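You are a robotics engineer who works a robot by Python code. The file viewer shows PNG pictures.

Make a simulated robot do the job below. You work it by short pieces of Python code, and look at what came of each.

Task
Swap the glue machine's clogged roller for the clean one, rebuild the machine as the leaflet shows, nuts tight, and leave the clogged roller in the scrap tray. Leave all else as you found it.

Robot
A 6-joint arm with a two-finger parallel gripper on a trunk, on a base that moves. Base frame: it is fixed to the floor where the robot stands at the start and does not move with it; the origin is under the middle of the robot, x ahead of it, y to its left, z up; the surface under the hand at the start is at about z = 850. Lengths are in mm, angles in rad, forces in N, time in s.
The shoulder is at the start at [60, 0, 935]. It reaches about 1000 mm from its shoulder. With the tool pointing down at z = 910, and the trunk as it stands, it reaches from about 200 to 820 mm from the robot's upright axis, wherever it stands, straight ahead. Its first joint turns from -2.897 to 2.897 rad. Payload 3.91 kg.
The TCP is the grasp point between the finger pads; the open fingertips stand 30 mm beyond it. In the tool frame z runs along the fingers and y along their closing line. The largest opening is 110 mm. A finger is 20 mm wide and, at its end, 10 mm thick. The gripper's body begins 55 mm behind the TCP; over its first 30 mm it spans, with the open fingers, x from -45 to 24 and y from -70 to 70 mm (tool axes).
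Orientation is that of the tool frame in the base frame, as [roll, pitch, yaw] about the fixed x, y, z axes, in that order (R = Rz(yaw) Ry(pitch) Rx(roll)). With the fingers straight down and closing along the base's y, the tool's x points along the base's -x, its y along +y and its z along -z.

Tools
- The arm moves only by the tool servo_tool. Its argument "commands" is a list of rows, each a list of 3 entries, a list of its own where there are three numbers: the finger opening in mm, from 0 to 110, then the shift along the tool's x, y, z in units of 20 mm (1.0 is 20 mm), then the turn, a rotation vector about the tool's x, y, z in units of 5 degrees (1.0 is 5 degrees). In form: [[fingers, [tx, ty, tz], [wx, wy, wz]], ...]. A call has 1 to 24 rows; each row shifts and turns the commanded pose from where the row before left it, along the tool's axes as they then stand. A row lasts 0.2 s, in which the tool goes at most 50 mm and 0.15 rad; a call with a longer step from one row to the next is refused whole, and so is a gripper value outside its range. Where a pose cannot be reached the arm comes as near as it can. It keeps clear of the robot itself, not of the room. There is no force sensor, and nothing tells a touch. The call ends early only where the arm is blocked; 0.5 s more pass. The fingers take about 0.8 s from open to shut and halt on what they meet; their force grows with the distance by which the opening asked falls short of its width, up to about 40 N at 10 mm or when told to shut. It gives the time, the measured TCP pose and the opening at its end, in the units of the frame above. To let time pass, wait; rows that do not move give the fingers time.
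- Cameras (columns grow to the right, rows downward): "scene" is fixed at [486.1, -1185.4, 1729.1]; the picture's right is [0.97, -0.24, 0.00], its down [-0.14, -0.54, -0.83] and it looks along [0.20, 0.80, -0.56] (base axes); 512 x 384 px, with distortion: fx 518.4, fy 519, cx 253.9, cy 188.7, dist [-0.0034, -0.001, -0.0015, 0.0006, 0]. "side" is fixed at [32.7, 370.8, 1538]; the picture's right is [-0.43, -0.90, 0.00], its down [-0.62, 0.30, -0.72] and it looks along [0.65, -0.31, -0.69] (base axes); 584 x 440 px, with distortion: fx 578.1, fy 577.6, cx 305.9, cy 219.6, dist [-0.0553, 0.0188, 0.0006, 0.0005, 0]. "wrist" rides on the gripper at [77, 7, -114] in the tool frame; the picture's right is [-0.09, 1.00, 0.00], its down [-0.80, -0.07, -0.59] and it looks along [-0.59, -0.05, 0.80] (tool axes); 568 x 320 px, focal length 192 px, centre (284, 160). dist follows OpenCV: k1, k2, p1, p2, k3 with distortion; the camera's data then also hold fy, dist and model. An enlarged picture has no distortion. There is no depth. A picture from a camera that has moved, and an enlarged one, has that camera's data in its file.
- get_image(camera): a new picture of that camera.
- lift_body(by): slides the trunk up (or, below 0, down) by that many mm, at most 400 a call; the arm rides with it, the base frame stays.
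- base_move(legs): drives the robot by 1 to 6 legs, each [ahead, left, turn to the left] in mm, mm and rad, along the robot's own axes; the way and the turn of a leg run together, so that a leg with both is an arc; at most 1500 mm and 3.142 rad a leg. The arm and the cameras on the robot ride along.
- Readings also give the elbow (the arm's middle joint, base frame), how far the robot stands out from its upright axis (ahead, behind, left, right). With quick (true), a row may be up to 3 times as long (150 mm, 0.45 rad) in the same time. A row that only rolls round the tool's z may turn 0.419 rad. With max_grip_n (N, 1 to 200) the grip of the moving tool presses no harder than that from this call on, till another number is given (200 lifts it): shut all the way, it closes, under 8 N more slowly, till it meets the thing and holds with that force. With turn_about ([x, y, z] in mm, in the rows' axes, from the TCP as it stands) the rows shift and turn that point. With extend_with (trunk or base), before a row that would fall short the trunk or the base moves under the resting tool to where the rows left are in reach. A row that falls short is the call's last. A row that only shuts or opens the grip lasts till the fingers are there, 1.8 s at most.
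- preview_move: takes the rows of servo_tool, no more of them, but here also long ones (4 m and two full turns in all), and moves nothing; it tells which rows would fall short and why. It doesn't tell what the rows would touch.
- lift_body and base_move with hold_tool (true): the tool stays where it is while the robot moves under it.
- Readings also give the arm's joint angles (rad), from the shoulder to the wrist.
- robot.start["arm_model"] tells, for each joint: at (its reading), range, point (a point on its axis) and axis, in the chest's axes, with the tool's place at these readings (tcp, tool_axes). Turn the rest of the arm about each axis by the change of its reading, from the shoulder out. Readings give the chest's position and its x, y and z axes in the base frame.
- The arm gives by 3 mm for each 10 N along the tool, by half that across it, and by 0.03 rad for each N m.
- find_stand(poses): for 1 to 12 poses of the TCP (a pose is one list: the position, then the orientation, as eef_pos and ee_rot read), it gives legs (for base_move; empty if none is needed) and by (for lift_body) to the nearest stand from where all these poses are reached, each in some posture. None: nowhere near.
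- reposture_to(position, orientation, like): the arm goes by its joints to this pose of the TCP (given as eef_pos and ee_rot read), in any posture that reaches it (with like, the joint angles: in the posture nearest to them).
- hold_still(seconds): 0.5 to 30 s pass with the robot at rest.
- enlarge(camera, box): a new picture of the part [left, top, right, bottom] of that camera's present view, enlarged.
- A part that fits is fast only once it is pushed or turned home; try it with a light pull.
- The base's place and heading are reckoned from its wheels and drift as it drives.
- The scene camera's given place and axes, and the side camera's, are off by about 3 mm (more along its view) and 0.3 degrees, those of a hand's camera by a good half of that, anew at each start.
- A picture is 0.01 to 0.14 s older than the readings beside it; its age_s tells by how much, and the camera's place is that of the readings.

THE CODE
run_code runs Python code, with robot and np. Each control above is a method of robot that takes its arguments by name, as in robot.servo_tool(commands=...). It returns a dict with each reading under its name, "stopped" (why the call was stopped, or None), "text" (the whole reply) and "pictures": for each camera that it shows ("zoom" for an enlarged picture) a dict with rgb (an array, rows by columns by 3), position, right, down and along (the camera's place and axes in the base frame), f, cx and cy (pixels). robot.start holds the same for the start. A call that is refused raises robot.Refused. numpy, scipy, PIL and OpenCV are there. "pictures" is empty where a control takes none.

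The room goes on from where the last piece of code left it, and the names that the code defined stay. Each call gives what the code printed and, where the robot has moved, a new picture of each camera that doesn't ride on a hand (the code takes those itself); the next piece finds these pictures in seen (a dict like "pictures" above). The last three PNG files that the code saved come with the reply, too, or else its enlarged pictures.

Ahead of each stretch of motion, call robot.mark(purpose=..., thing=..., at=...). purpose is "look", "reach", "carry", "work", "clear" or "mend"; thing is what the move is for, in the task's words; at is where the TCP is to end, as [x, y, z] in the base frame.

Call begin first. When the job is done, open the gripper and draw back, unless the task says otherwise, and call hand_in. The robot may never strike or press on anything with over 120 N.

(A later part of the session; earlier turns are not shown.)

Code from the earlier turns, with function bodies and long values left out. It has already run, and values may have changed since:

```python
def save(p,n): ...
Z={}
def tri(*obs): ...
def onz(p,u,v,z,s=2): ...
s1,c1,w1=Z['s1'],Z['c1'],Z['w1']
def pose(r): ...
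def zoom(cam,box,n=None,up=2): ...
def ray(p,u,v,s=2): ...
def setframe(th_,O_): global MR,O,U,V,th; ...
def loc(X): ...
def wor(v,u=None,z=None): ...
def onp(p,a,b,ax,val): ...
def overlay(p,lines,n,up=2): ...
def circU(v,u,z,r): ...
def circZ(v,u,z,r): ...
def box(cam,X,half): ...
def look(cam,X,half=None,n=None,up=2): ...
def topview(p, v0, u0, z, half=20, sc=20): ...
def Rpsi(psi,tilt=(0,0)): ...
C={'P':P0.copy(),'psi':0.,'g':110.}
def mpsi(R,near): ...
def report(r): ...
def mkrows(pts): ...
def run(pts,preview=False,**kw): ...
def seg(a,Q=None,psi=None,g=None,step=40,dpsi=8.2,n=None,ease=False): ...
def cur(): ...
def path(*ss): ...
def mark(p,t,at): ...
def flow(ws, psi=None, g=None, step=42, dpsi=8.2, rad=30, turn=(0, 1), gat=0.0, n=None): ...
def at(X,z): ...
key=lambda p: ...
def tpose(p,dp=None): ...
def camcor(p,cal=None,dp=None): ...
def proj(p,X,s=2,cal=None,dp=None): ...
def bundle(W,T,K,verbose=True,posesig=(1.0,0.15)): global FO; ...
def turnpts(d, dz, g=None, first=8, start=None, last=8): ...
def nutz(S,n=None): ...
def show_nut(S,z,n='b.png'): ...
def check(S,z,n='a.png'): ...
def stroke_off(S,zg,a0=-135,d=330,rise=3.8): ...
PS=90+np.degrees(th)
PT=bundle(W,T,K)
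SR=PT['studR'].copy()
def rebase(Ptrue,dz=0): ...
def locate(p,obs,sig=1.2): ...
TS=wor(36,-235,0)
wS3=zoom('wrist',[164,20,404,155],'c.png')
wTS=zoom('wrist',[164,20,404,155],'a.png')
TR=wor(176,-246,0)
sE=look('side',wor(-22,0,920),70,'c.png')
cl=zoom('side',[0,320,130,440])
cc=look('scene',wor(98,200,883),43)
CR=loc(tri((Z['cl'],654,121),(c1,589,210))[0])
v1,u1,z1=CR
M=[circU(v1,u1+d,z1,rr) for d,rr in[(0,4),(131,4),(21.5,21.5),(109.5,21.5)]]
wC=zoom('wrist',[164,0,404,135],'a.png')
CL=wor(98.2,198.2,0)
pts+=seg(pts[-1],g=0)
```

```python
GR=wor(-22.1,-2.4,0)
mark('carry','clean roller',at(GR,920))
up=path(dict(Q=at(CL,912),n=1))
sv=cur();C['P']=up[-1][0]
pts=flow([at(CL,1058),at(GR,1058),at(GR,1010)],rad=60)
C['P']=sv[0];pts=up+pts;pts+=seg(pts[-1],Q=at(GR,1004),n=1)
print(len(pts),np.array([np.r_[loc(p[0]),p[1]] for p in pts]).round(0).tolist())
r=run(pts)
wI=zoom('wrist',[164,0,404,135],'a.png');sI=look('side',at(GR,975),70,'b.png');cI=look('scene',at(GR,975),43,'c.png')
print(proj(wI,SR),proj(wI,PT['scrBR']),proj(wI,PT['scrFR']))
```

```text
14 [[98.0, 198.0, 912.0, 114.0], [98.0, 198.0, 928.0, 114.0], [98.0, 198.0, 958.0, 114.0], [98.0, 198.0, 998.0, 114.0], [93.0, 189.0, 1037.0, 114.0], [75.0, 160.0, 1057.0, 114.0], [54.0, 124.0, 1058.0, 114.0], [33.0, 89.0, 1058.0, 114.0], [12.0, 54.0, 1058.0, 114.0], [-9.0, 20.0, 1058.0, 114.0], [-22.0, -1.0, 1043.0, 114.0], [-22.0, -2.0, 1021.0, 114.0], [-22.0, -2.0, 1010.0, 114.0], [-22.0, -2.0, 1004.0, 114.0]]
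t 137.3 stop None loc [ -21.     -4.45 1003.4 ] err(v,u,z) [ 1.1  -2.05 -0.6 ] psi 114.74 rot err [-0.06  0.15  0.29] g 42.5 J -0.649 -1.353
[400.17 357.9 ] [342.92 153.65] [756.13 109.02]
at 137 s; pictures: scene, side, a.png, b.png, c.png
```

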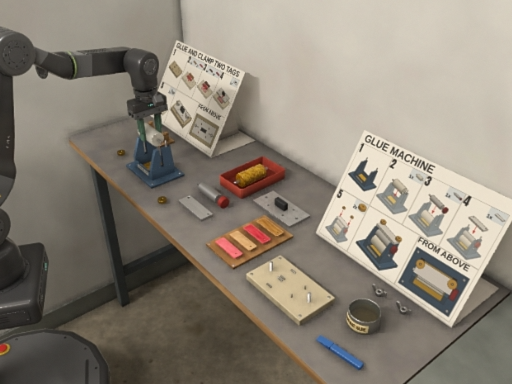

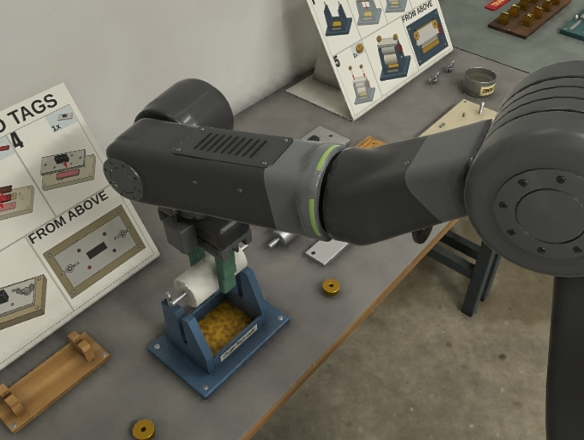

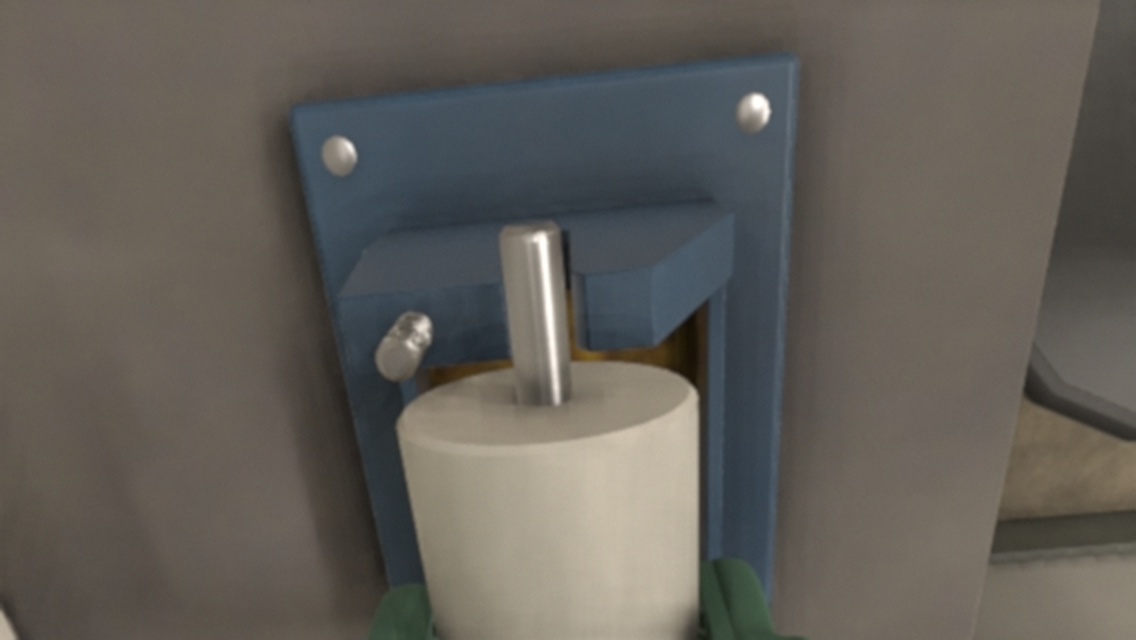

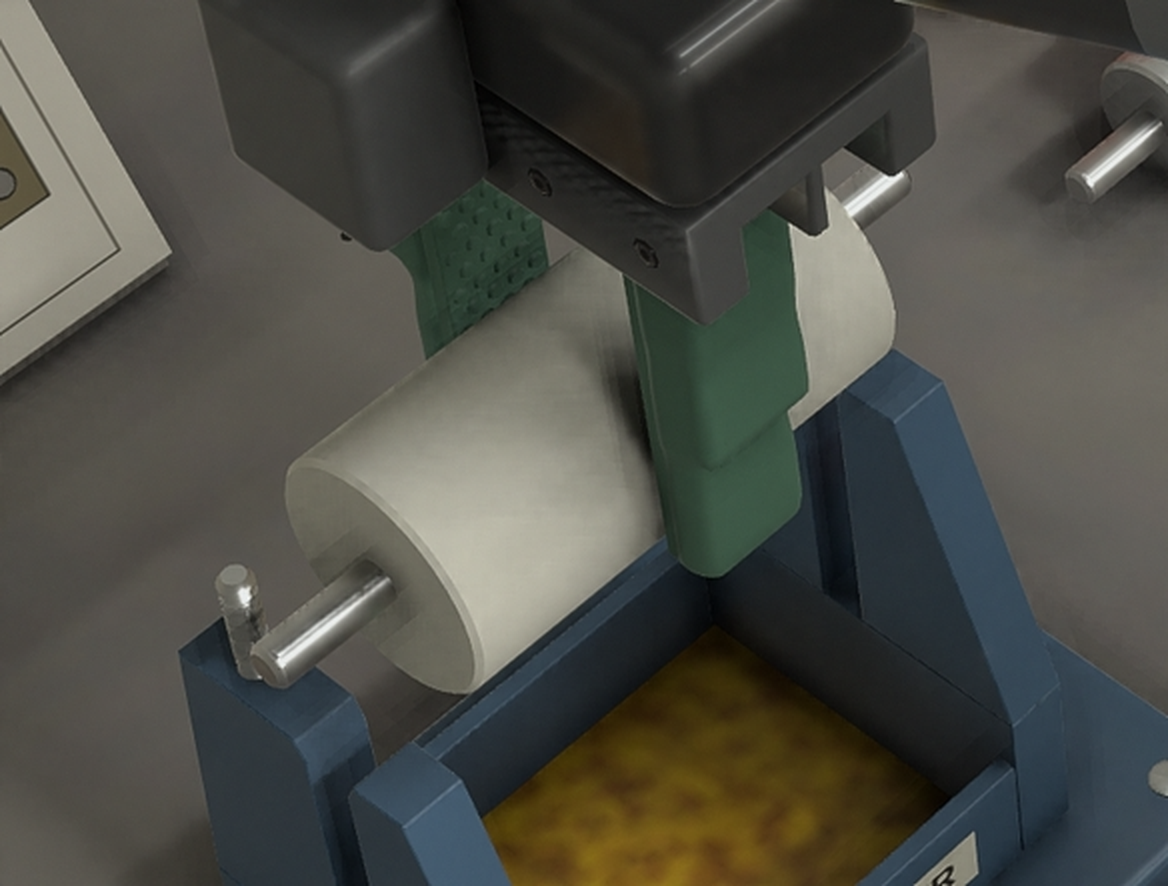

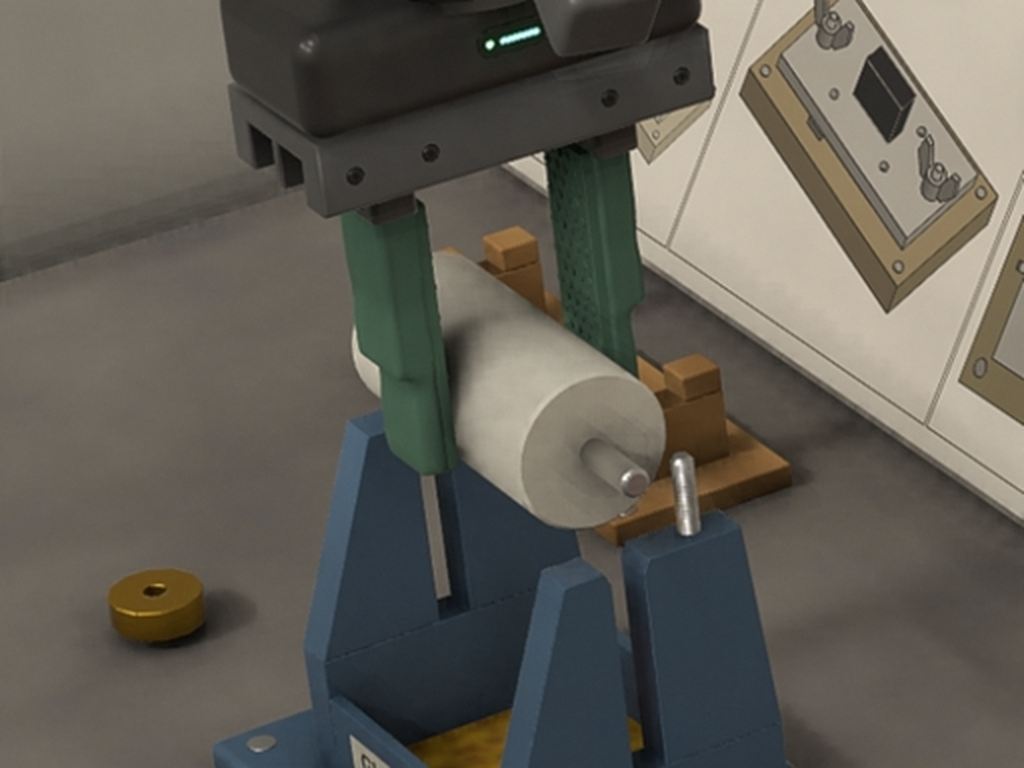

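```python
Pt=locate(wI,[(SR,396,361),(PT['scrBR'],339,155),(PT['scrFR'],753,112)])
X,e=tri((wI,529,229),(cI,635,483));print('R axle end',loc(X),e)
zz=loc(X)[2]
print('L axle end',onp(sI,267,666,2,zz),onp(sI,267,666,1,loc(X)[1]+131))
print('rail screws',[ (loc(tpose(wI)[0]+tpose(wI)[1]@np.array(t)).round(1),proj(p,tpose(wI)[0]+tpose(wI)[1]@np.array(t)).round(0),o) for t,p,o in[((-23.37,25.19,-64.18),sI,(539,183)),((-23.37,45.97,-64.18),sI,(645,253)),((23.37,45.97,-64.18),cI,(354,176)),((23.37,-45.97,-64.18),cI,(682,76))]])
print('slots L',onp(sE,275,507,2,956),onp(sE,328,556,2,956),'R',onp(sE,763,114,2,956),onp(sE,818,155,2,956))
print('bottom L',onp(sE,340,750,1,58.5),onp(sE,376,779,1,58.5),'R',onp(sE,798,358,1,-46.6),onp(sE,837,386,1,-46.6))
```

```text
true tool [ -21.68   -4.77 1003.1 ] psi 114.80 corr [-0.67 -0.32 -0.3 ] [-0.    0.07  0.06] res 0.5
R axle end [-21.9  -67.92 983.28] [0.23 0.23]
L axle end [-21.79  62.83 983.28] [-22.22  63.08 983.88]
rail screws [(array([ -46.8,   18.5, 1067.4]), array([539., 180.]), (539, 183)), (array([ -67.5,   18.4, 1067.4]), array([645., 250.]), (645, 253)), (array([ -67.3,  -28.3, 1067.5]), array([357., 175.]), (354, 176)), (array([  24.7,  -27.8, 1067.1]), array([683.,  75.]), (682, 76))]
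slots L [-16.57  57.71 956.  ] [-29.67  58.6  956.  ] R [-16.21 -46.25 956.  ] [-29.37 -45.71 956.  ]
bottom L [-19.04  58.5  895.57] [-27.66  58.5  895.71] R [-16.89 -46.6  893.36] [-26.3  -46.6  893.28]
at 137 s; pictures: none, as the robot has not moved
```

```python
C['P']=C['P']-(2.1*U-0.4*V)
mark('carry','clean roller',at(GR,920))
r=run(path(dict(Q=at(GR,1002),n=1),dict(Q=at(GR,984),n=3)))
wI2=zoom('wrist',[164,0,404,135],'a.png');sI2=look('side',at(GR,965),70,'b.png');cI2=look('scene',at(GR,965),43,'c.png')
print(proj(wI2,SR),proj(wI2,PT['scrBR']),proj(wI2,PT['scrFR']))
```

```text
t 138.6 stop None loc [-22.05  -1.67 985.1 ] err(v,u,z) [0.05 0.73 1.1 ] psi 114.74 rot err [-0.06  0.15  0.29] g 42.5 J -0.653 -1.349
[367.6  369.58] [319.19 143.94] [766.13  95.37]
at 139 s; pictures: scene, side, a.png, b.png, c.png
```

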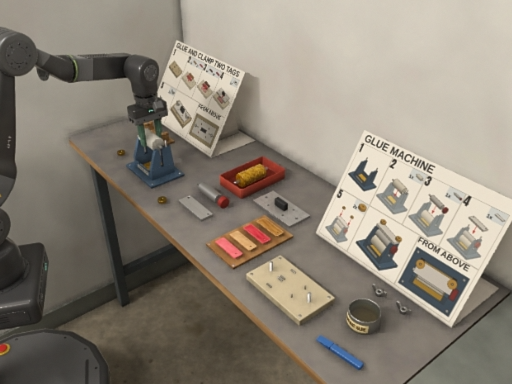

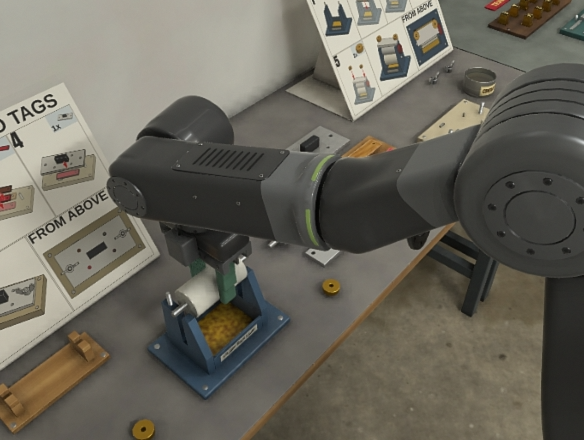

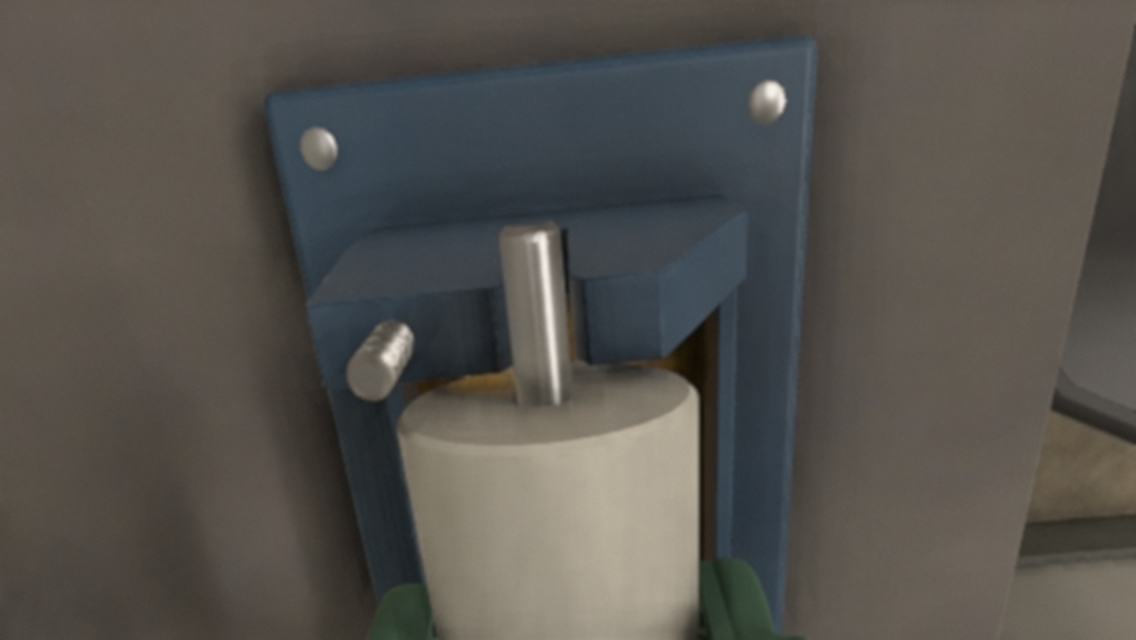

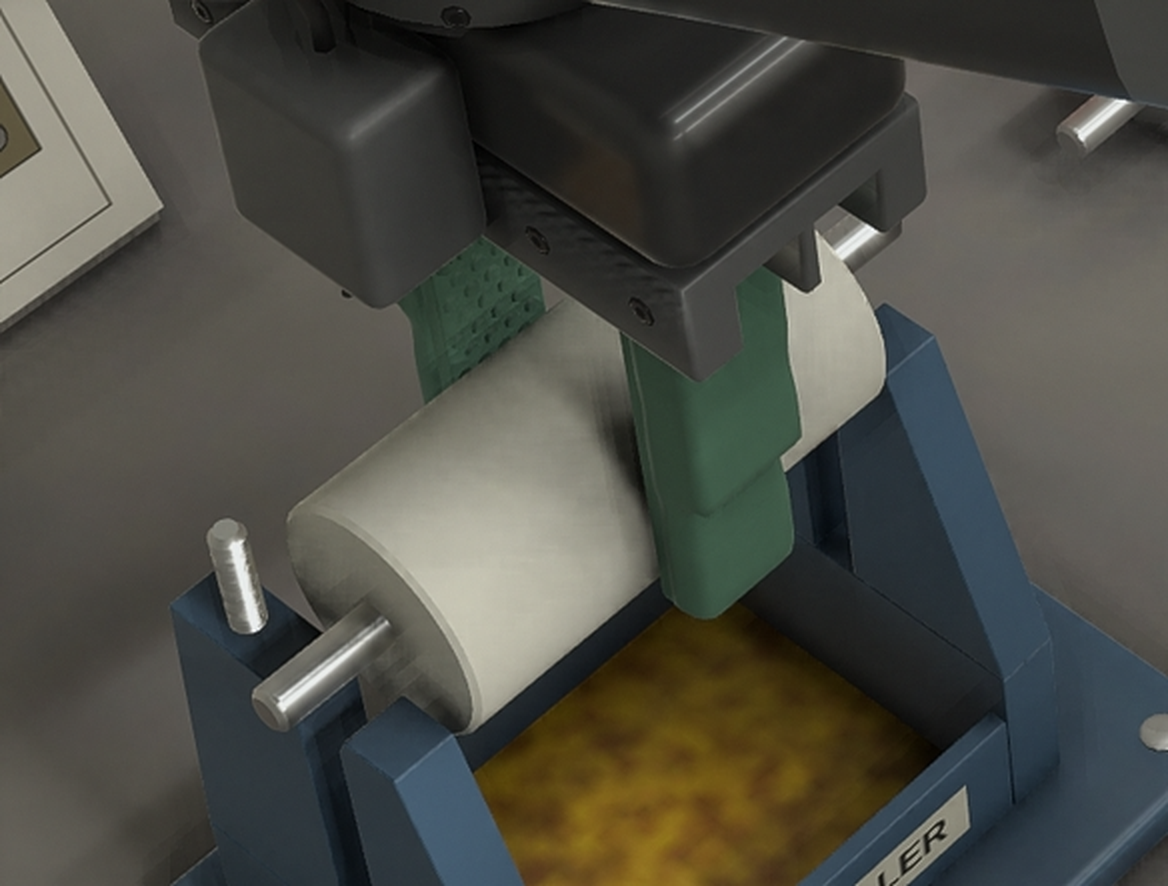

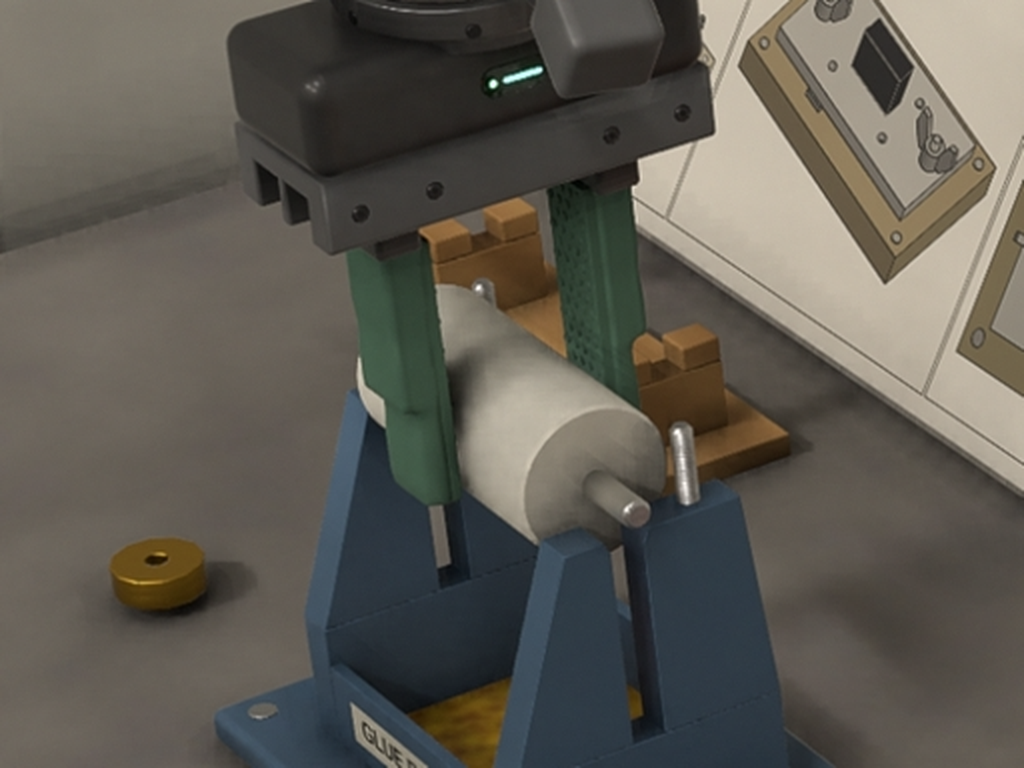

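```python
locate(wI2,[(SR,369,378),(PT['scrBR'],319,148),(PT['scrFR'],767,101)])
r=run(path(dict(Q=at(GR,968),n=3),dict(Q=at(GR,926),n=4),dict(Q=at(GR,918.5),n=2)))
wI3=zoom('wrist',[164,20,404,155],'a.png');sI3=look('side',at(GR,940),70,'b.png');cI3=look('scene',at(GR,925),43,'c.png')
```

```text
true tool [-22.    -2.56 984.48] psi 114.80 corr [ 0.04 -0.9  -0.62] [0.02 0.04 0.06] res 0.5
t 140.7 stop None loc [-21.81  -0.67 918.8 ] err(v,u,z) [0.29 1.73 0.3 ] psi 114.74 rot err [-0.06  0.15  0.29] g 42.5 J -0.654 -1.347
at 141 s; pictures: scene, side, a.png, b.png, c.png
```

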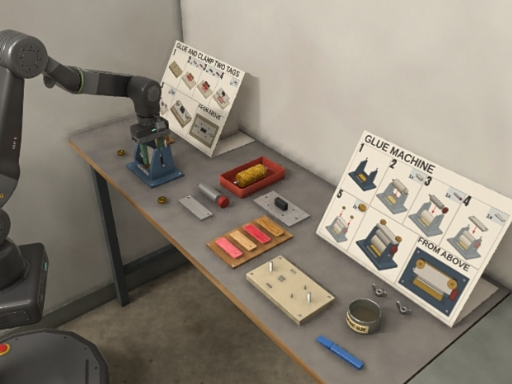

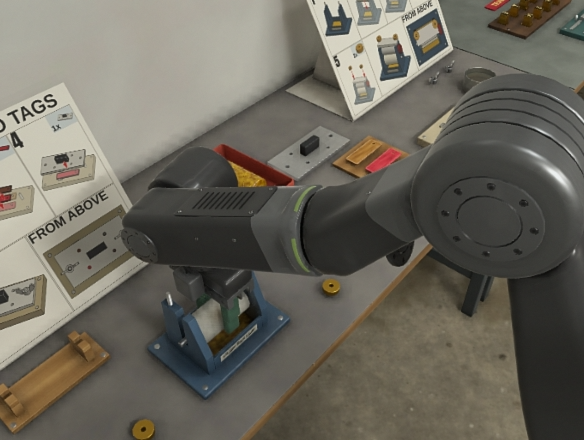

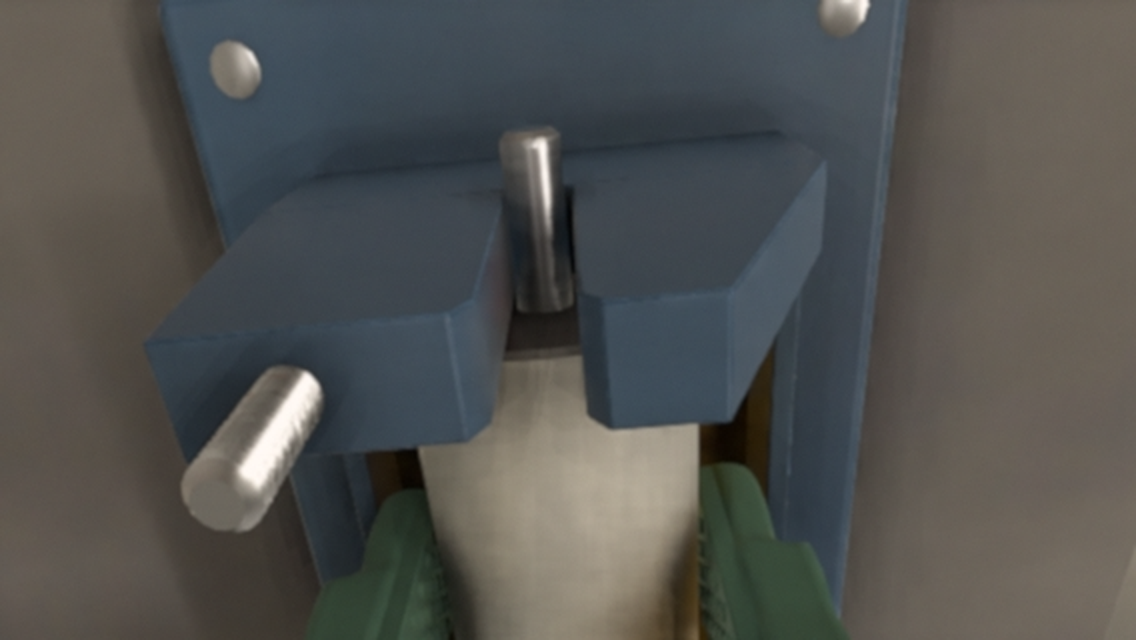

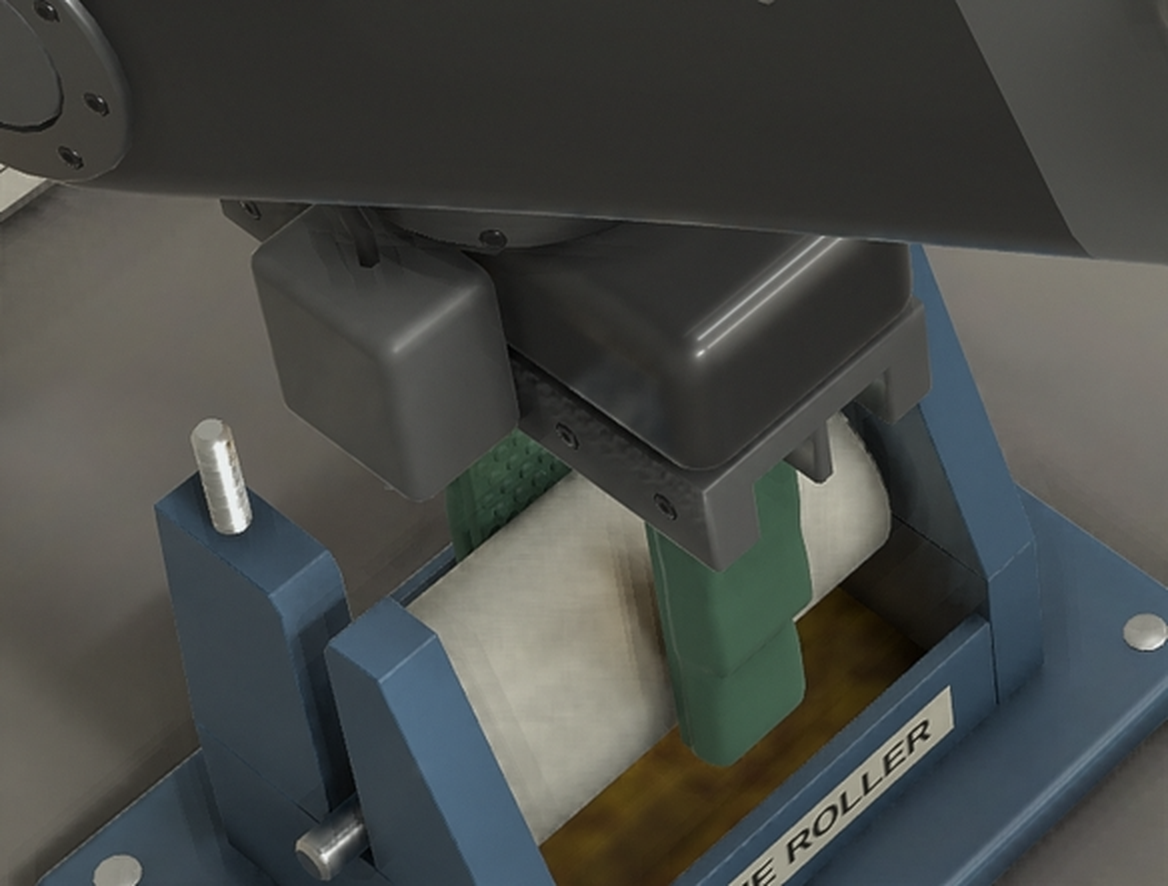

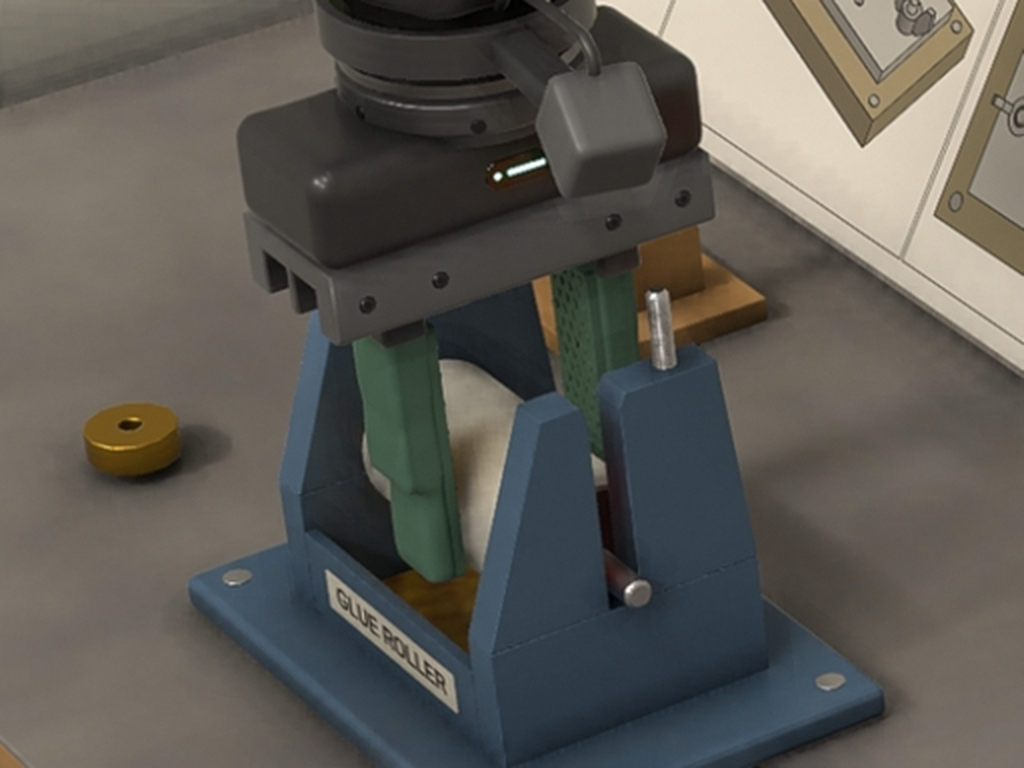

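```python
mark('clear','clean roller',at(GR,1035))
r=run(path(dict(g=58)))
mark('reach','steel roller',at(TS,886))
pts=flow([at(GR,1050),at(TS,1020),at(TS,920)],g=48,rad=40,gat=.3)
print(len(pts),np.array([np.r_[loc(p[0]),p[2]] for p in pts]).round(0).tolist())
r=run(pts)
wS4=zoom('wrist',[164,0,404,135]);sN=look('side',wor(-22,0,920),70,'b.png')
def steel(v,u,z,tilt=0):
    # u: place of the roller body's middle
    return [circU(v,u+d,z-tilt*d,rr) for d,rr in[(-43.7,14.5),(43.7,14.5),(65.5,4),(-62.5,17),(-75,17)]]
Ms=steel(35.4,-231.2,866,.023)
overlay(wS4,Ms,'a.png');overlay(wTS,Ms,'c.png')
```

```text
t 141.5 stop None loc [-20.92  -1.85 919.6 ] err(v,u,z) [1.18 0.55 1.1 ] psi 114.74 rot err [-0.17  0.15  0.29] g 57.6 J -0.654 -1.347
13 [[-22.0, -2.0, 935.0, 58.0], [-22.0, -2.0, 965.0, 58.0], [-22.0, -2.0, 1006.0, 58.0], [-18.0, -17.0, 1042.0, 58.0], [-9.0, -57.0, 1043.0, 48.0], [1.0, -96.0, 1038.0, 48.0], [11.0, -136.0, 1033.0, 48.0], [21.0, -176.0, 1028.0, 48.0], [31.0, -215.0, 1019.0, 48.0], [36.0, -235.0, 986.0, 48.0], [36.0, -235.0, 953.0, 48.0], [36.0, -235.0, 931.0, 48.0], [36.0, -235.0, 920.0, 48.0]]
t 144.6 stop None loc [  35.49 -233.91  921.7 ] err(v,u,z) [-0.51  1.09  1.7 ] psi 114.74 rot err [-0.17  0.26  0.29] g 47.8 J -0.244 -1.758
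at 145 s; pictures: scene, side, b.png, a.png, c.png
```

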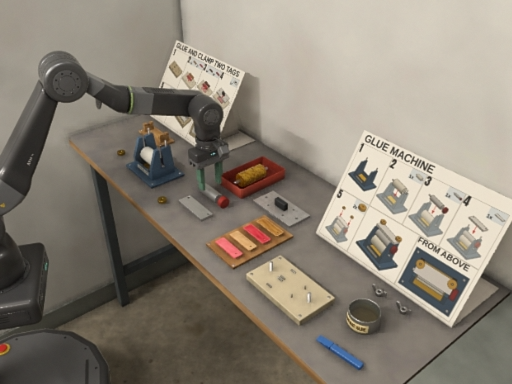

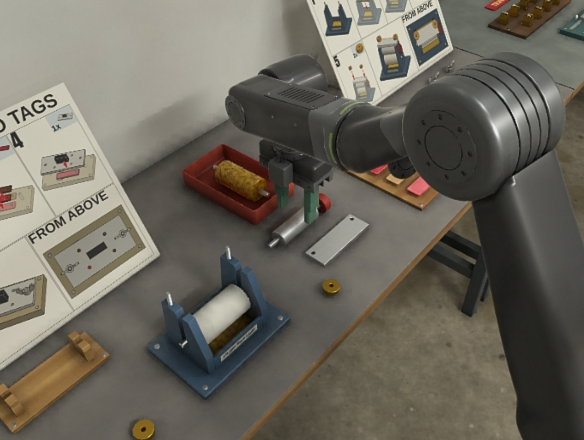

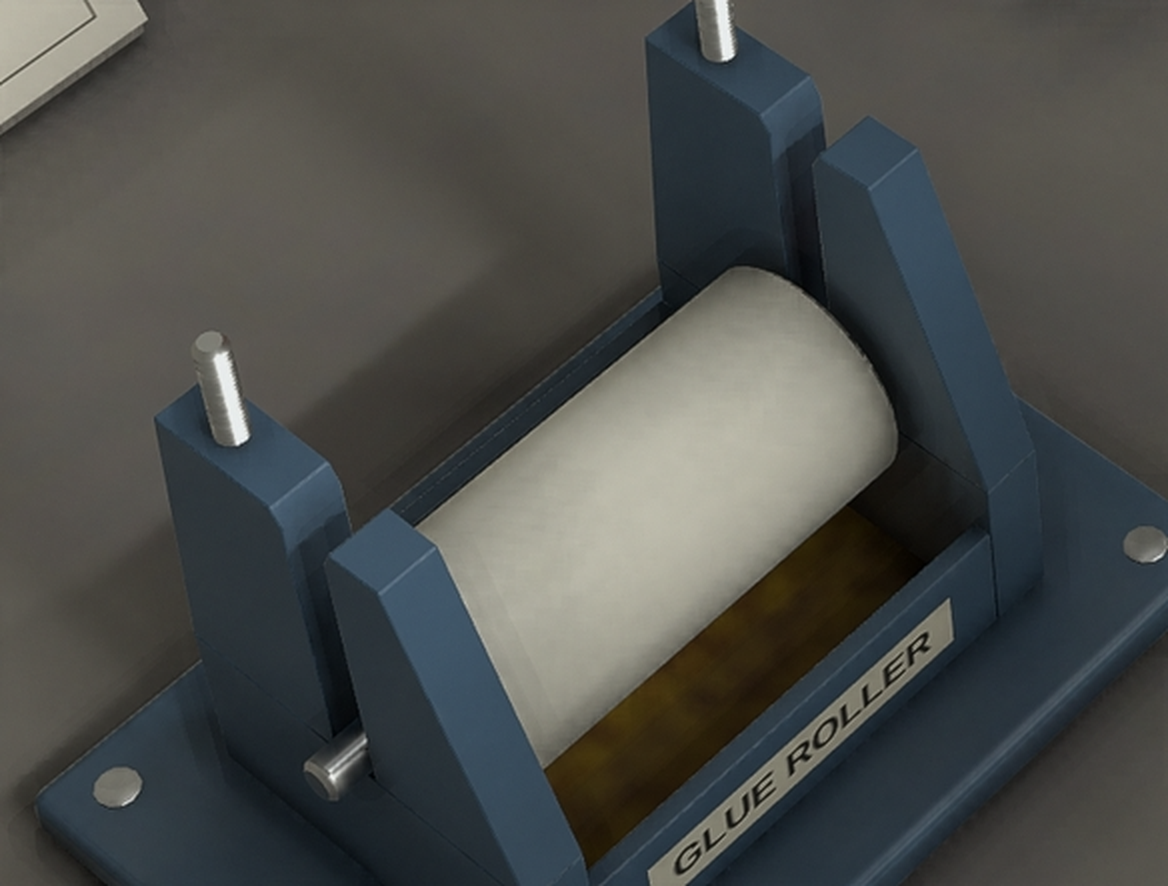

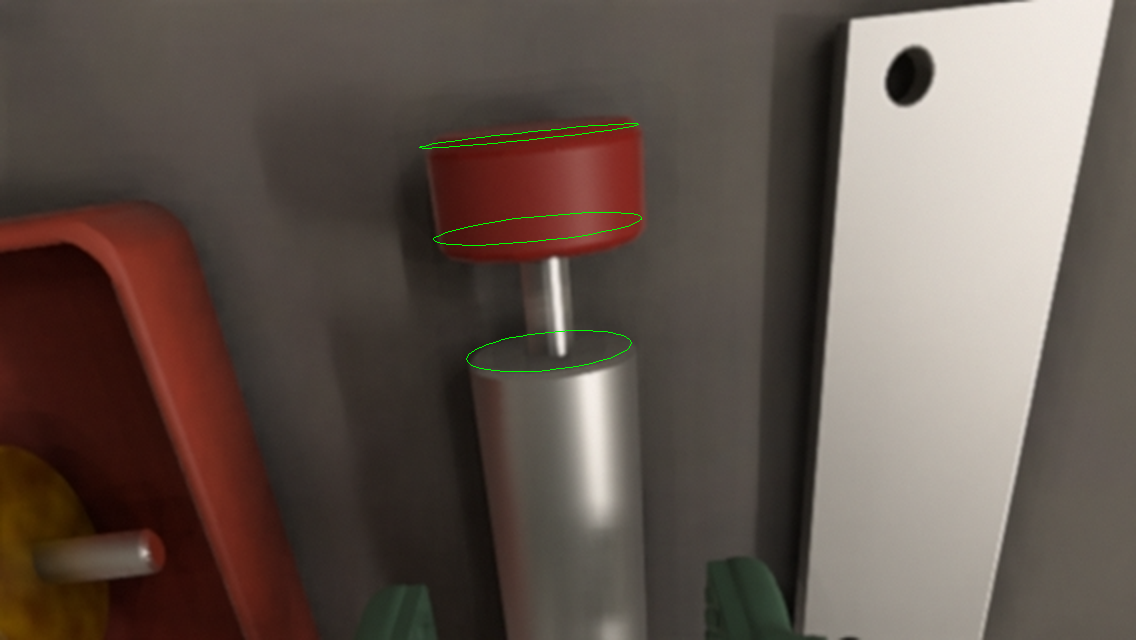

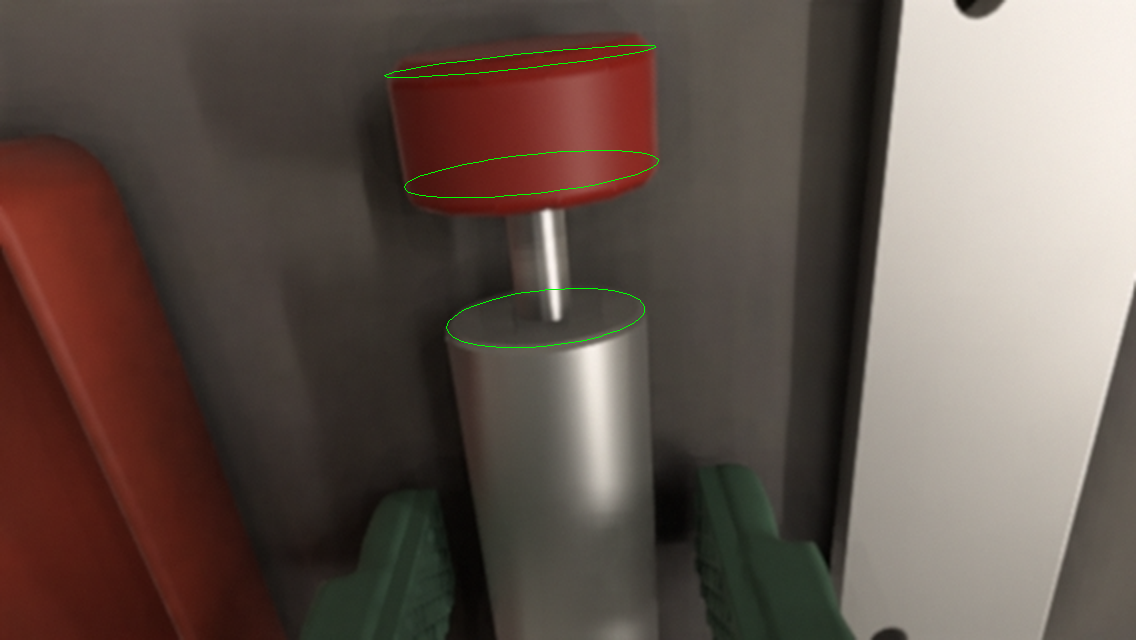

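```python
rebase(wor(36.3,-234.6,921.2))
TS2=wor(35.4,-234.9,0)
mark('reach','steel roller',at(TS2,886.3))
pts=path(dict(Q=at(TS2,886.3),n=3,ease=True));pts+=seg(pts[-1],g=0)
r=run(pts)
wS5=zoom('wrist',[164,20,404,155],'c.png')
assert 27<r['grip_width']<30
ST=wor(-22.2,-4.1,0)
mark('carry','steel roller',at(ST,955.5))
up=path(dict(Q=at(TS2,894),n=1))
sv=cur();C['P']=up[-1][0]
pts=flow([at(TS2,1050),at(ST,1050),at(ST,1005)],rad=60)
C['P']=sv[0];pts=up+pts;pts+=seg(pts[-1],Q=at(ST,999),n=1)
print(len(pts),np.array([np.r_[loc(p[0]),p[1]] for p in pts]).round(0).tolist())
r=run(pts)
wJ=zoom('wrist',[164,0,404,135],'a.png');sJ=look('side',at(ST,975),70,'b.png');cJ=look('scene',at(ST,975),43,'d.png')
print(proj(wJ,SR),proj(wJ,PT['scrBR']),proj(wJ,PT['scrFR']))
```

```text
t 146.6 stop None loc [  34.51 -234.12  885.3 ] err(v,u,z) [-0.89  0.78 -1.  ] psi 114.80 rot err [0.23 0.09 0.35] g 28.8 J -0.243 -1.763
14 [[35.0, -235.0, 894.0, 114.0], [35.0, -235.0, 911.0, 114.0], [35.0, -235.0, 942.0, 114.0], [35.0, -235.0, 983.0, 114.0], [34.0, -228.0, 1024.0, 114.0], [26.0, -196.0, 1048.0, 114.0], [16.0, -156.0, 1050.0, 114.0], [5.0, -115.0, 1050.0, 114.0], [-5.0, -74.0, 1050.0, 114.0], [-15.0, -34.0, 1050.0, 114.0], [-22.0, -6.0, 1039.0, 114.0], [-22.0, -4.0, 1016.0, 114.0], [-22.0, -4.0, 1005.0, 114.0], [-22.0, -4.0, 999.0, 114.0]]
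t 149.7 stop None loc [-22.36  -4.05 997.9 ] err(v,u,z) [-0.16  0.05 -1.1 ] psi 114.80 rot err [0.11 0.26 0.35] g 28.8 J -0.649 -1.353
[384.34 364.72] [330.6  151.38] [753.52 106.11]
at 150 s; pictures: scene, side, a.png, b.png, d.png
```

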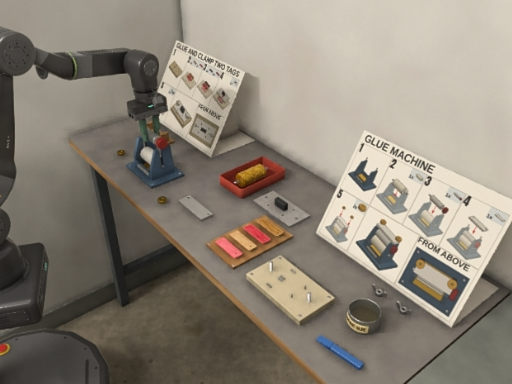

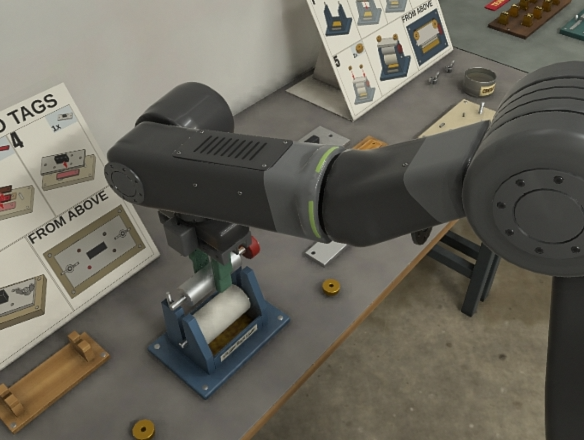

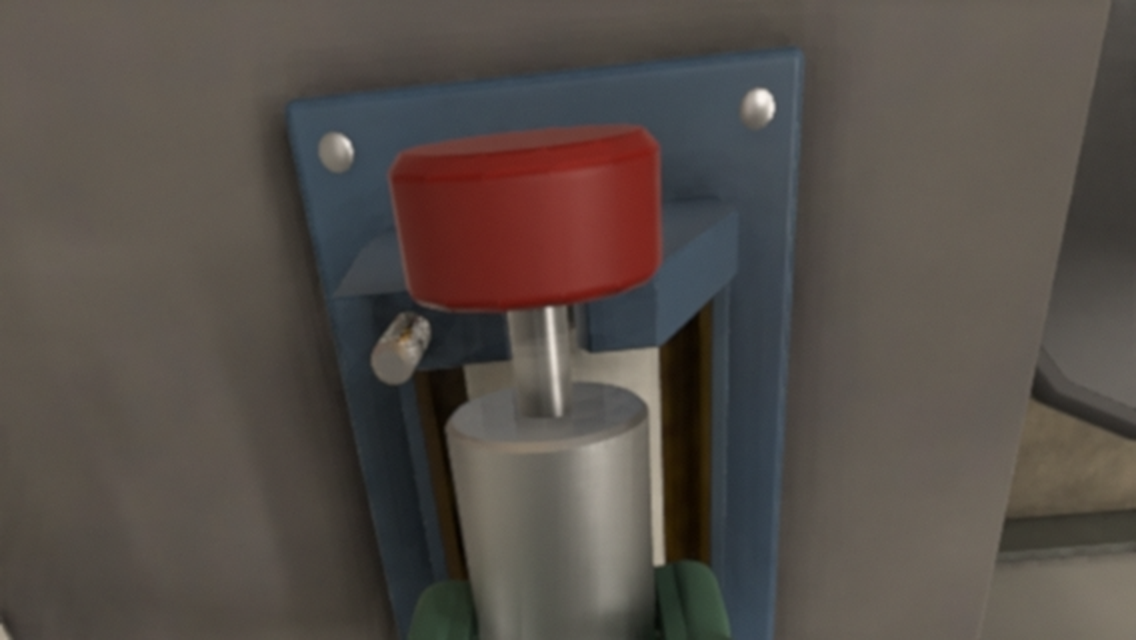

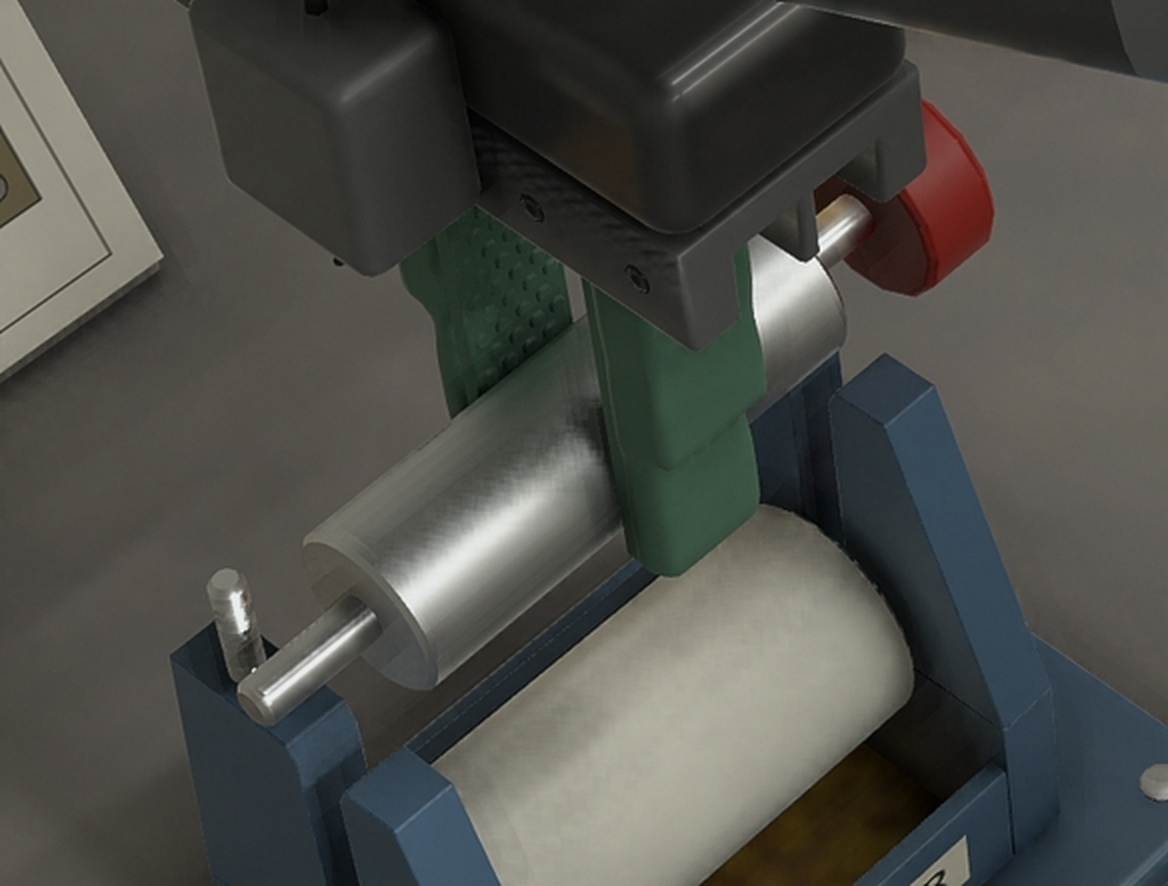

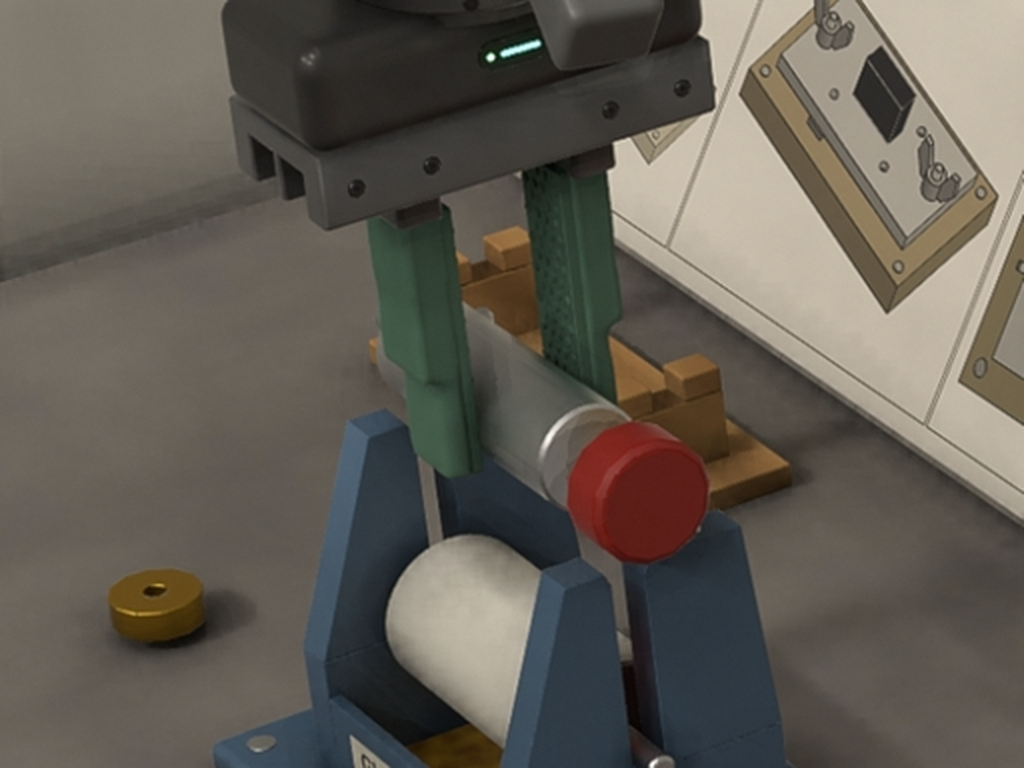

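```python
Pt=locate(wJ,[(SR,392,365),(PT['scrBR'],336,152),(PT['scrFR'],758,108)])
l=loc(Pt)
print('L axle end',onp(sJ,254,703,0,l[0]))
def steel(v,u,z,tilt=0):
    return [circU(v,u+d,z-tilt*d,rr) for d,rr in[(-43.7,14.5),(43.7,14.5),(65.5,4),(-60.5,15.5),(-62,17),(-75,17),(-76.5,15.5)]]
Ms=steel(l[0],l[1]+3.7,l[2]-19.9,.023)
overlay(wJ,Ms,'a.png');overlay(sJ,Ms,'b.png');overlay(wS3,steel(-22.4,0,984.9-20.3),'c.png')
```

```text
true tool [-21.43  -4.28 998.21] psi 114.86 corr [ 0.93 -0.23  0.31] [-0.04 -0.04  0.06] res 0.3
L axle end [-21.43  64.65 977.04]
at 150 s; pictures: a.png, b.png, c.png
```

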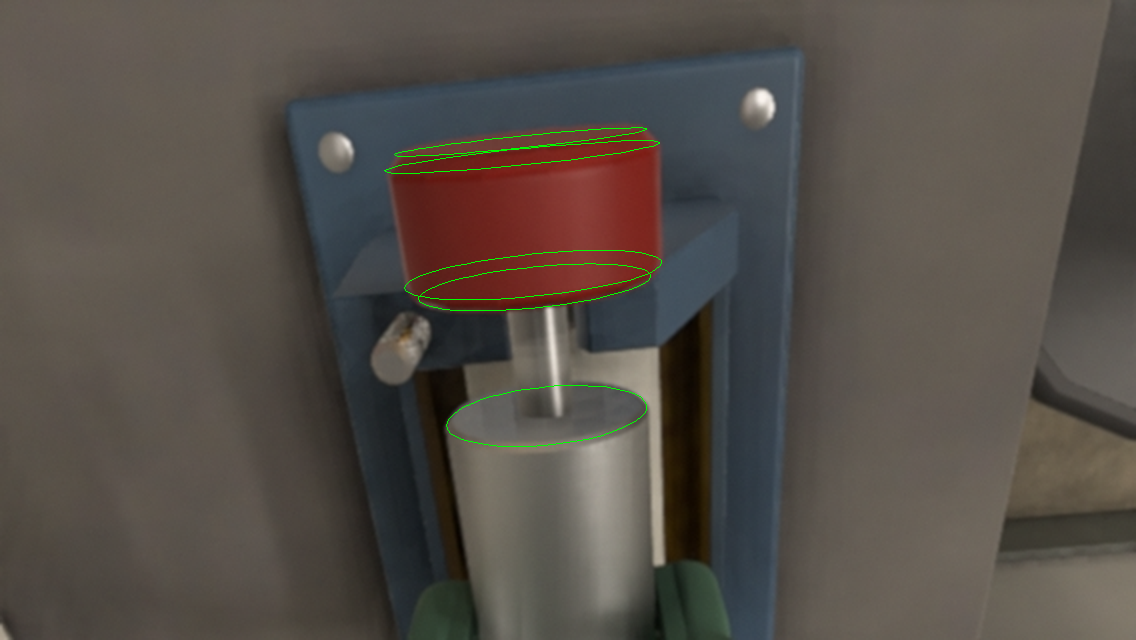

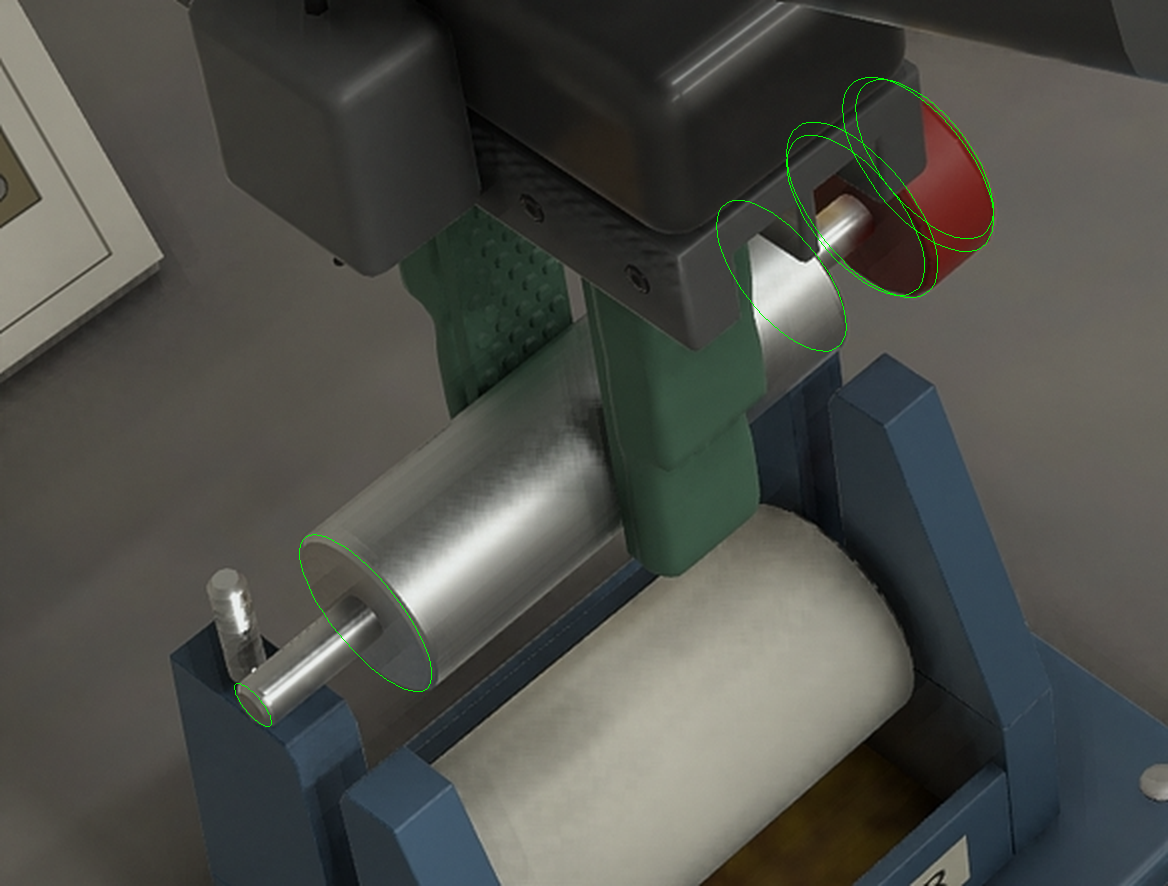

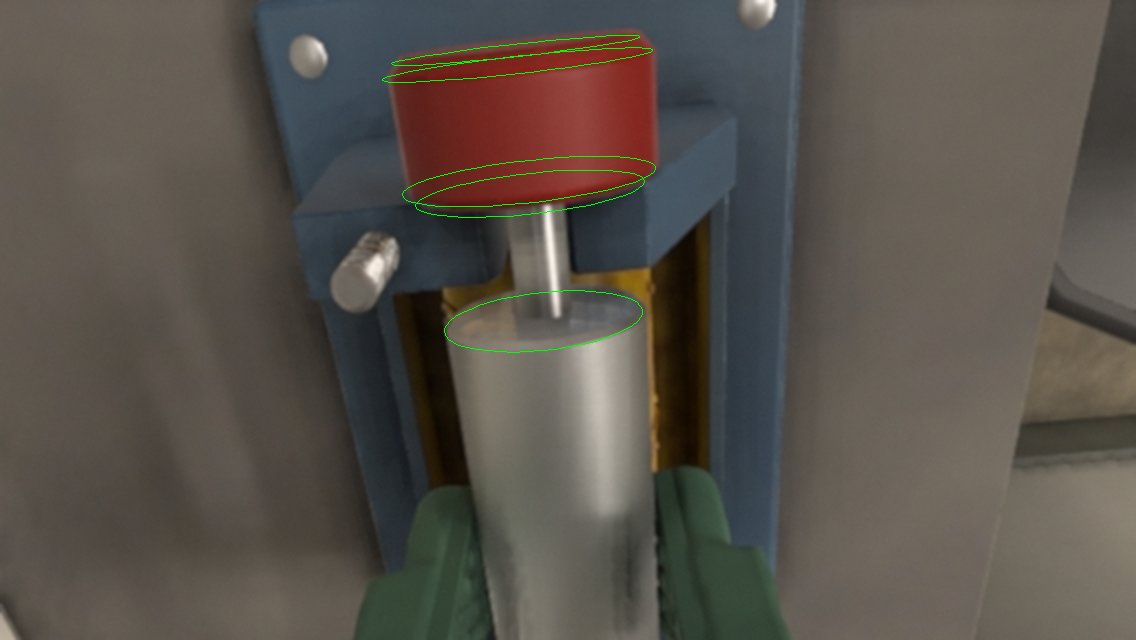

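```python
C['P']=C['P']+0.5*V
r=run(path(dict(Q=at(ST,975),n=4),dict(Q=at(ST,962),n=2),dict(Q=at(ST,955.3),n=2)))
wJ2=zoom('wrist',[164,20,404,155],'a.png');sJ2=look('side',at(ST,945),70,'b.png')
```

```text
t 151.6 stop None loc [-22.66  -3.26 956.1 ] err(v,u,z) [-0.46  0.84  0.8 ] psi 114.57 rot err [ 0.23 -0.03  0.12] g 28.8 J -0.651 -1.353
at 152 s; pictures: scene, side, a.png, b.png
```

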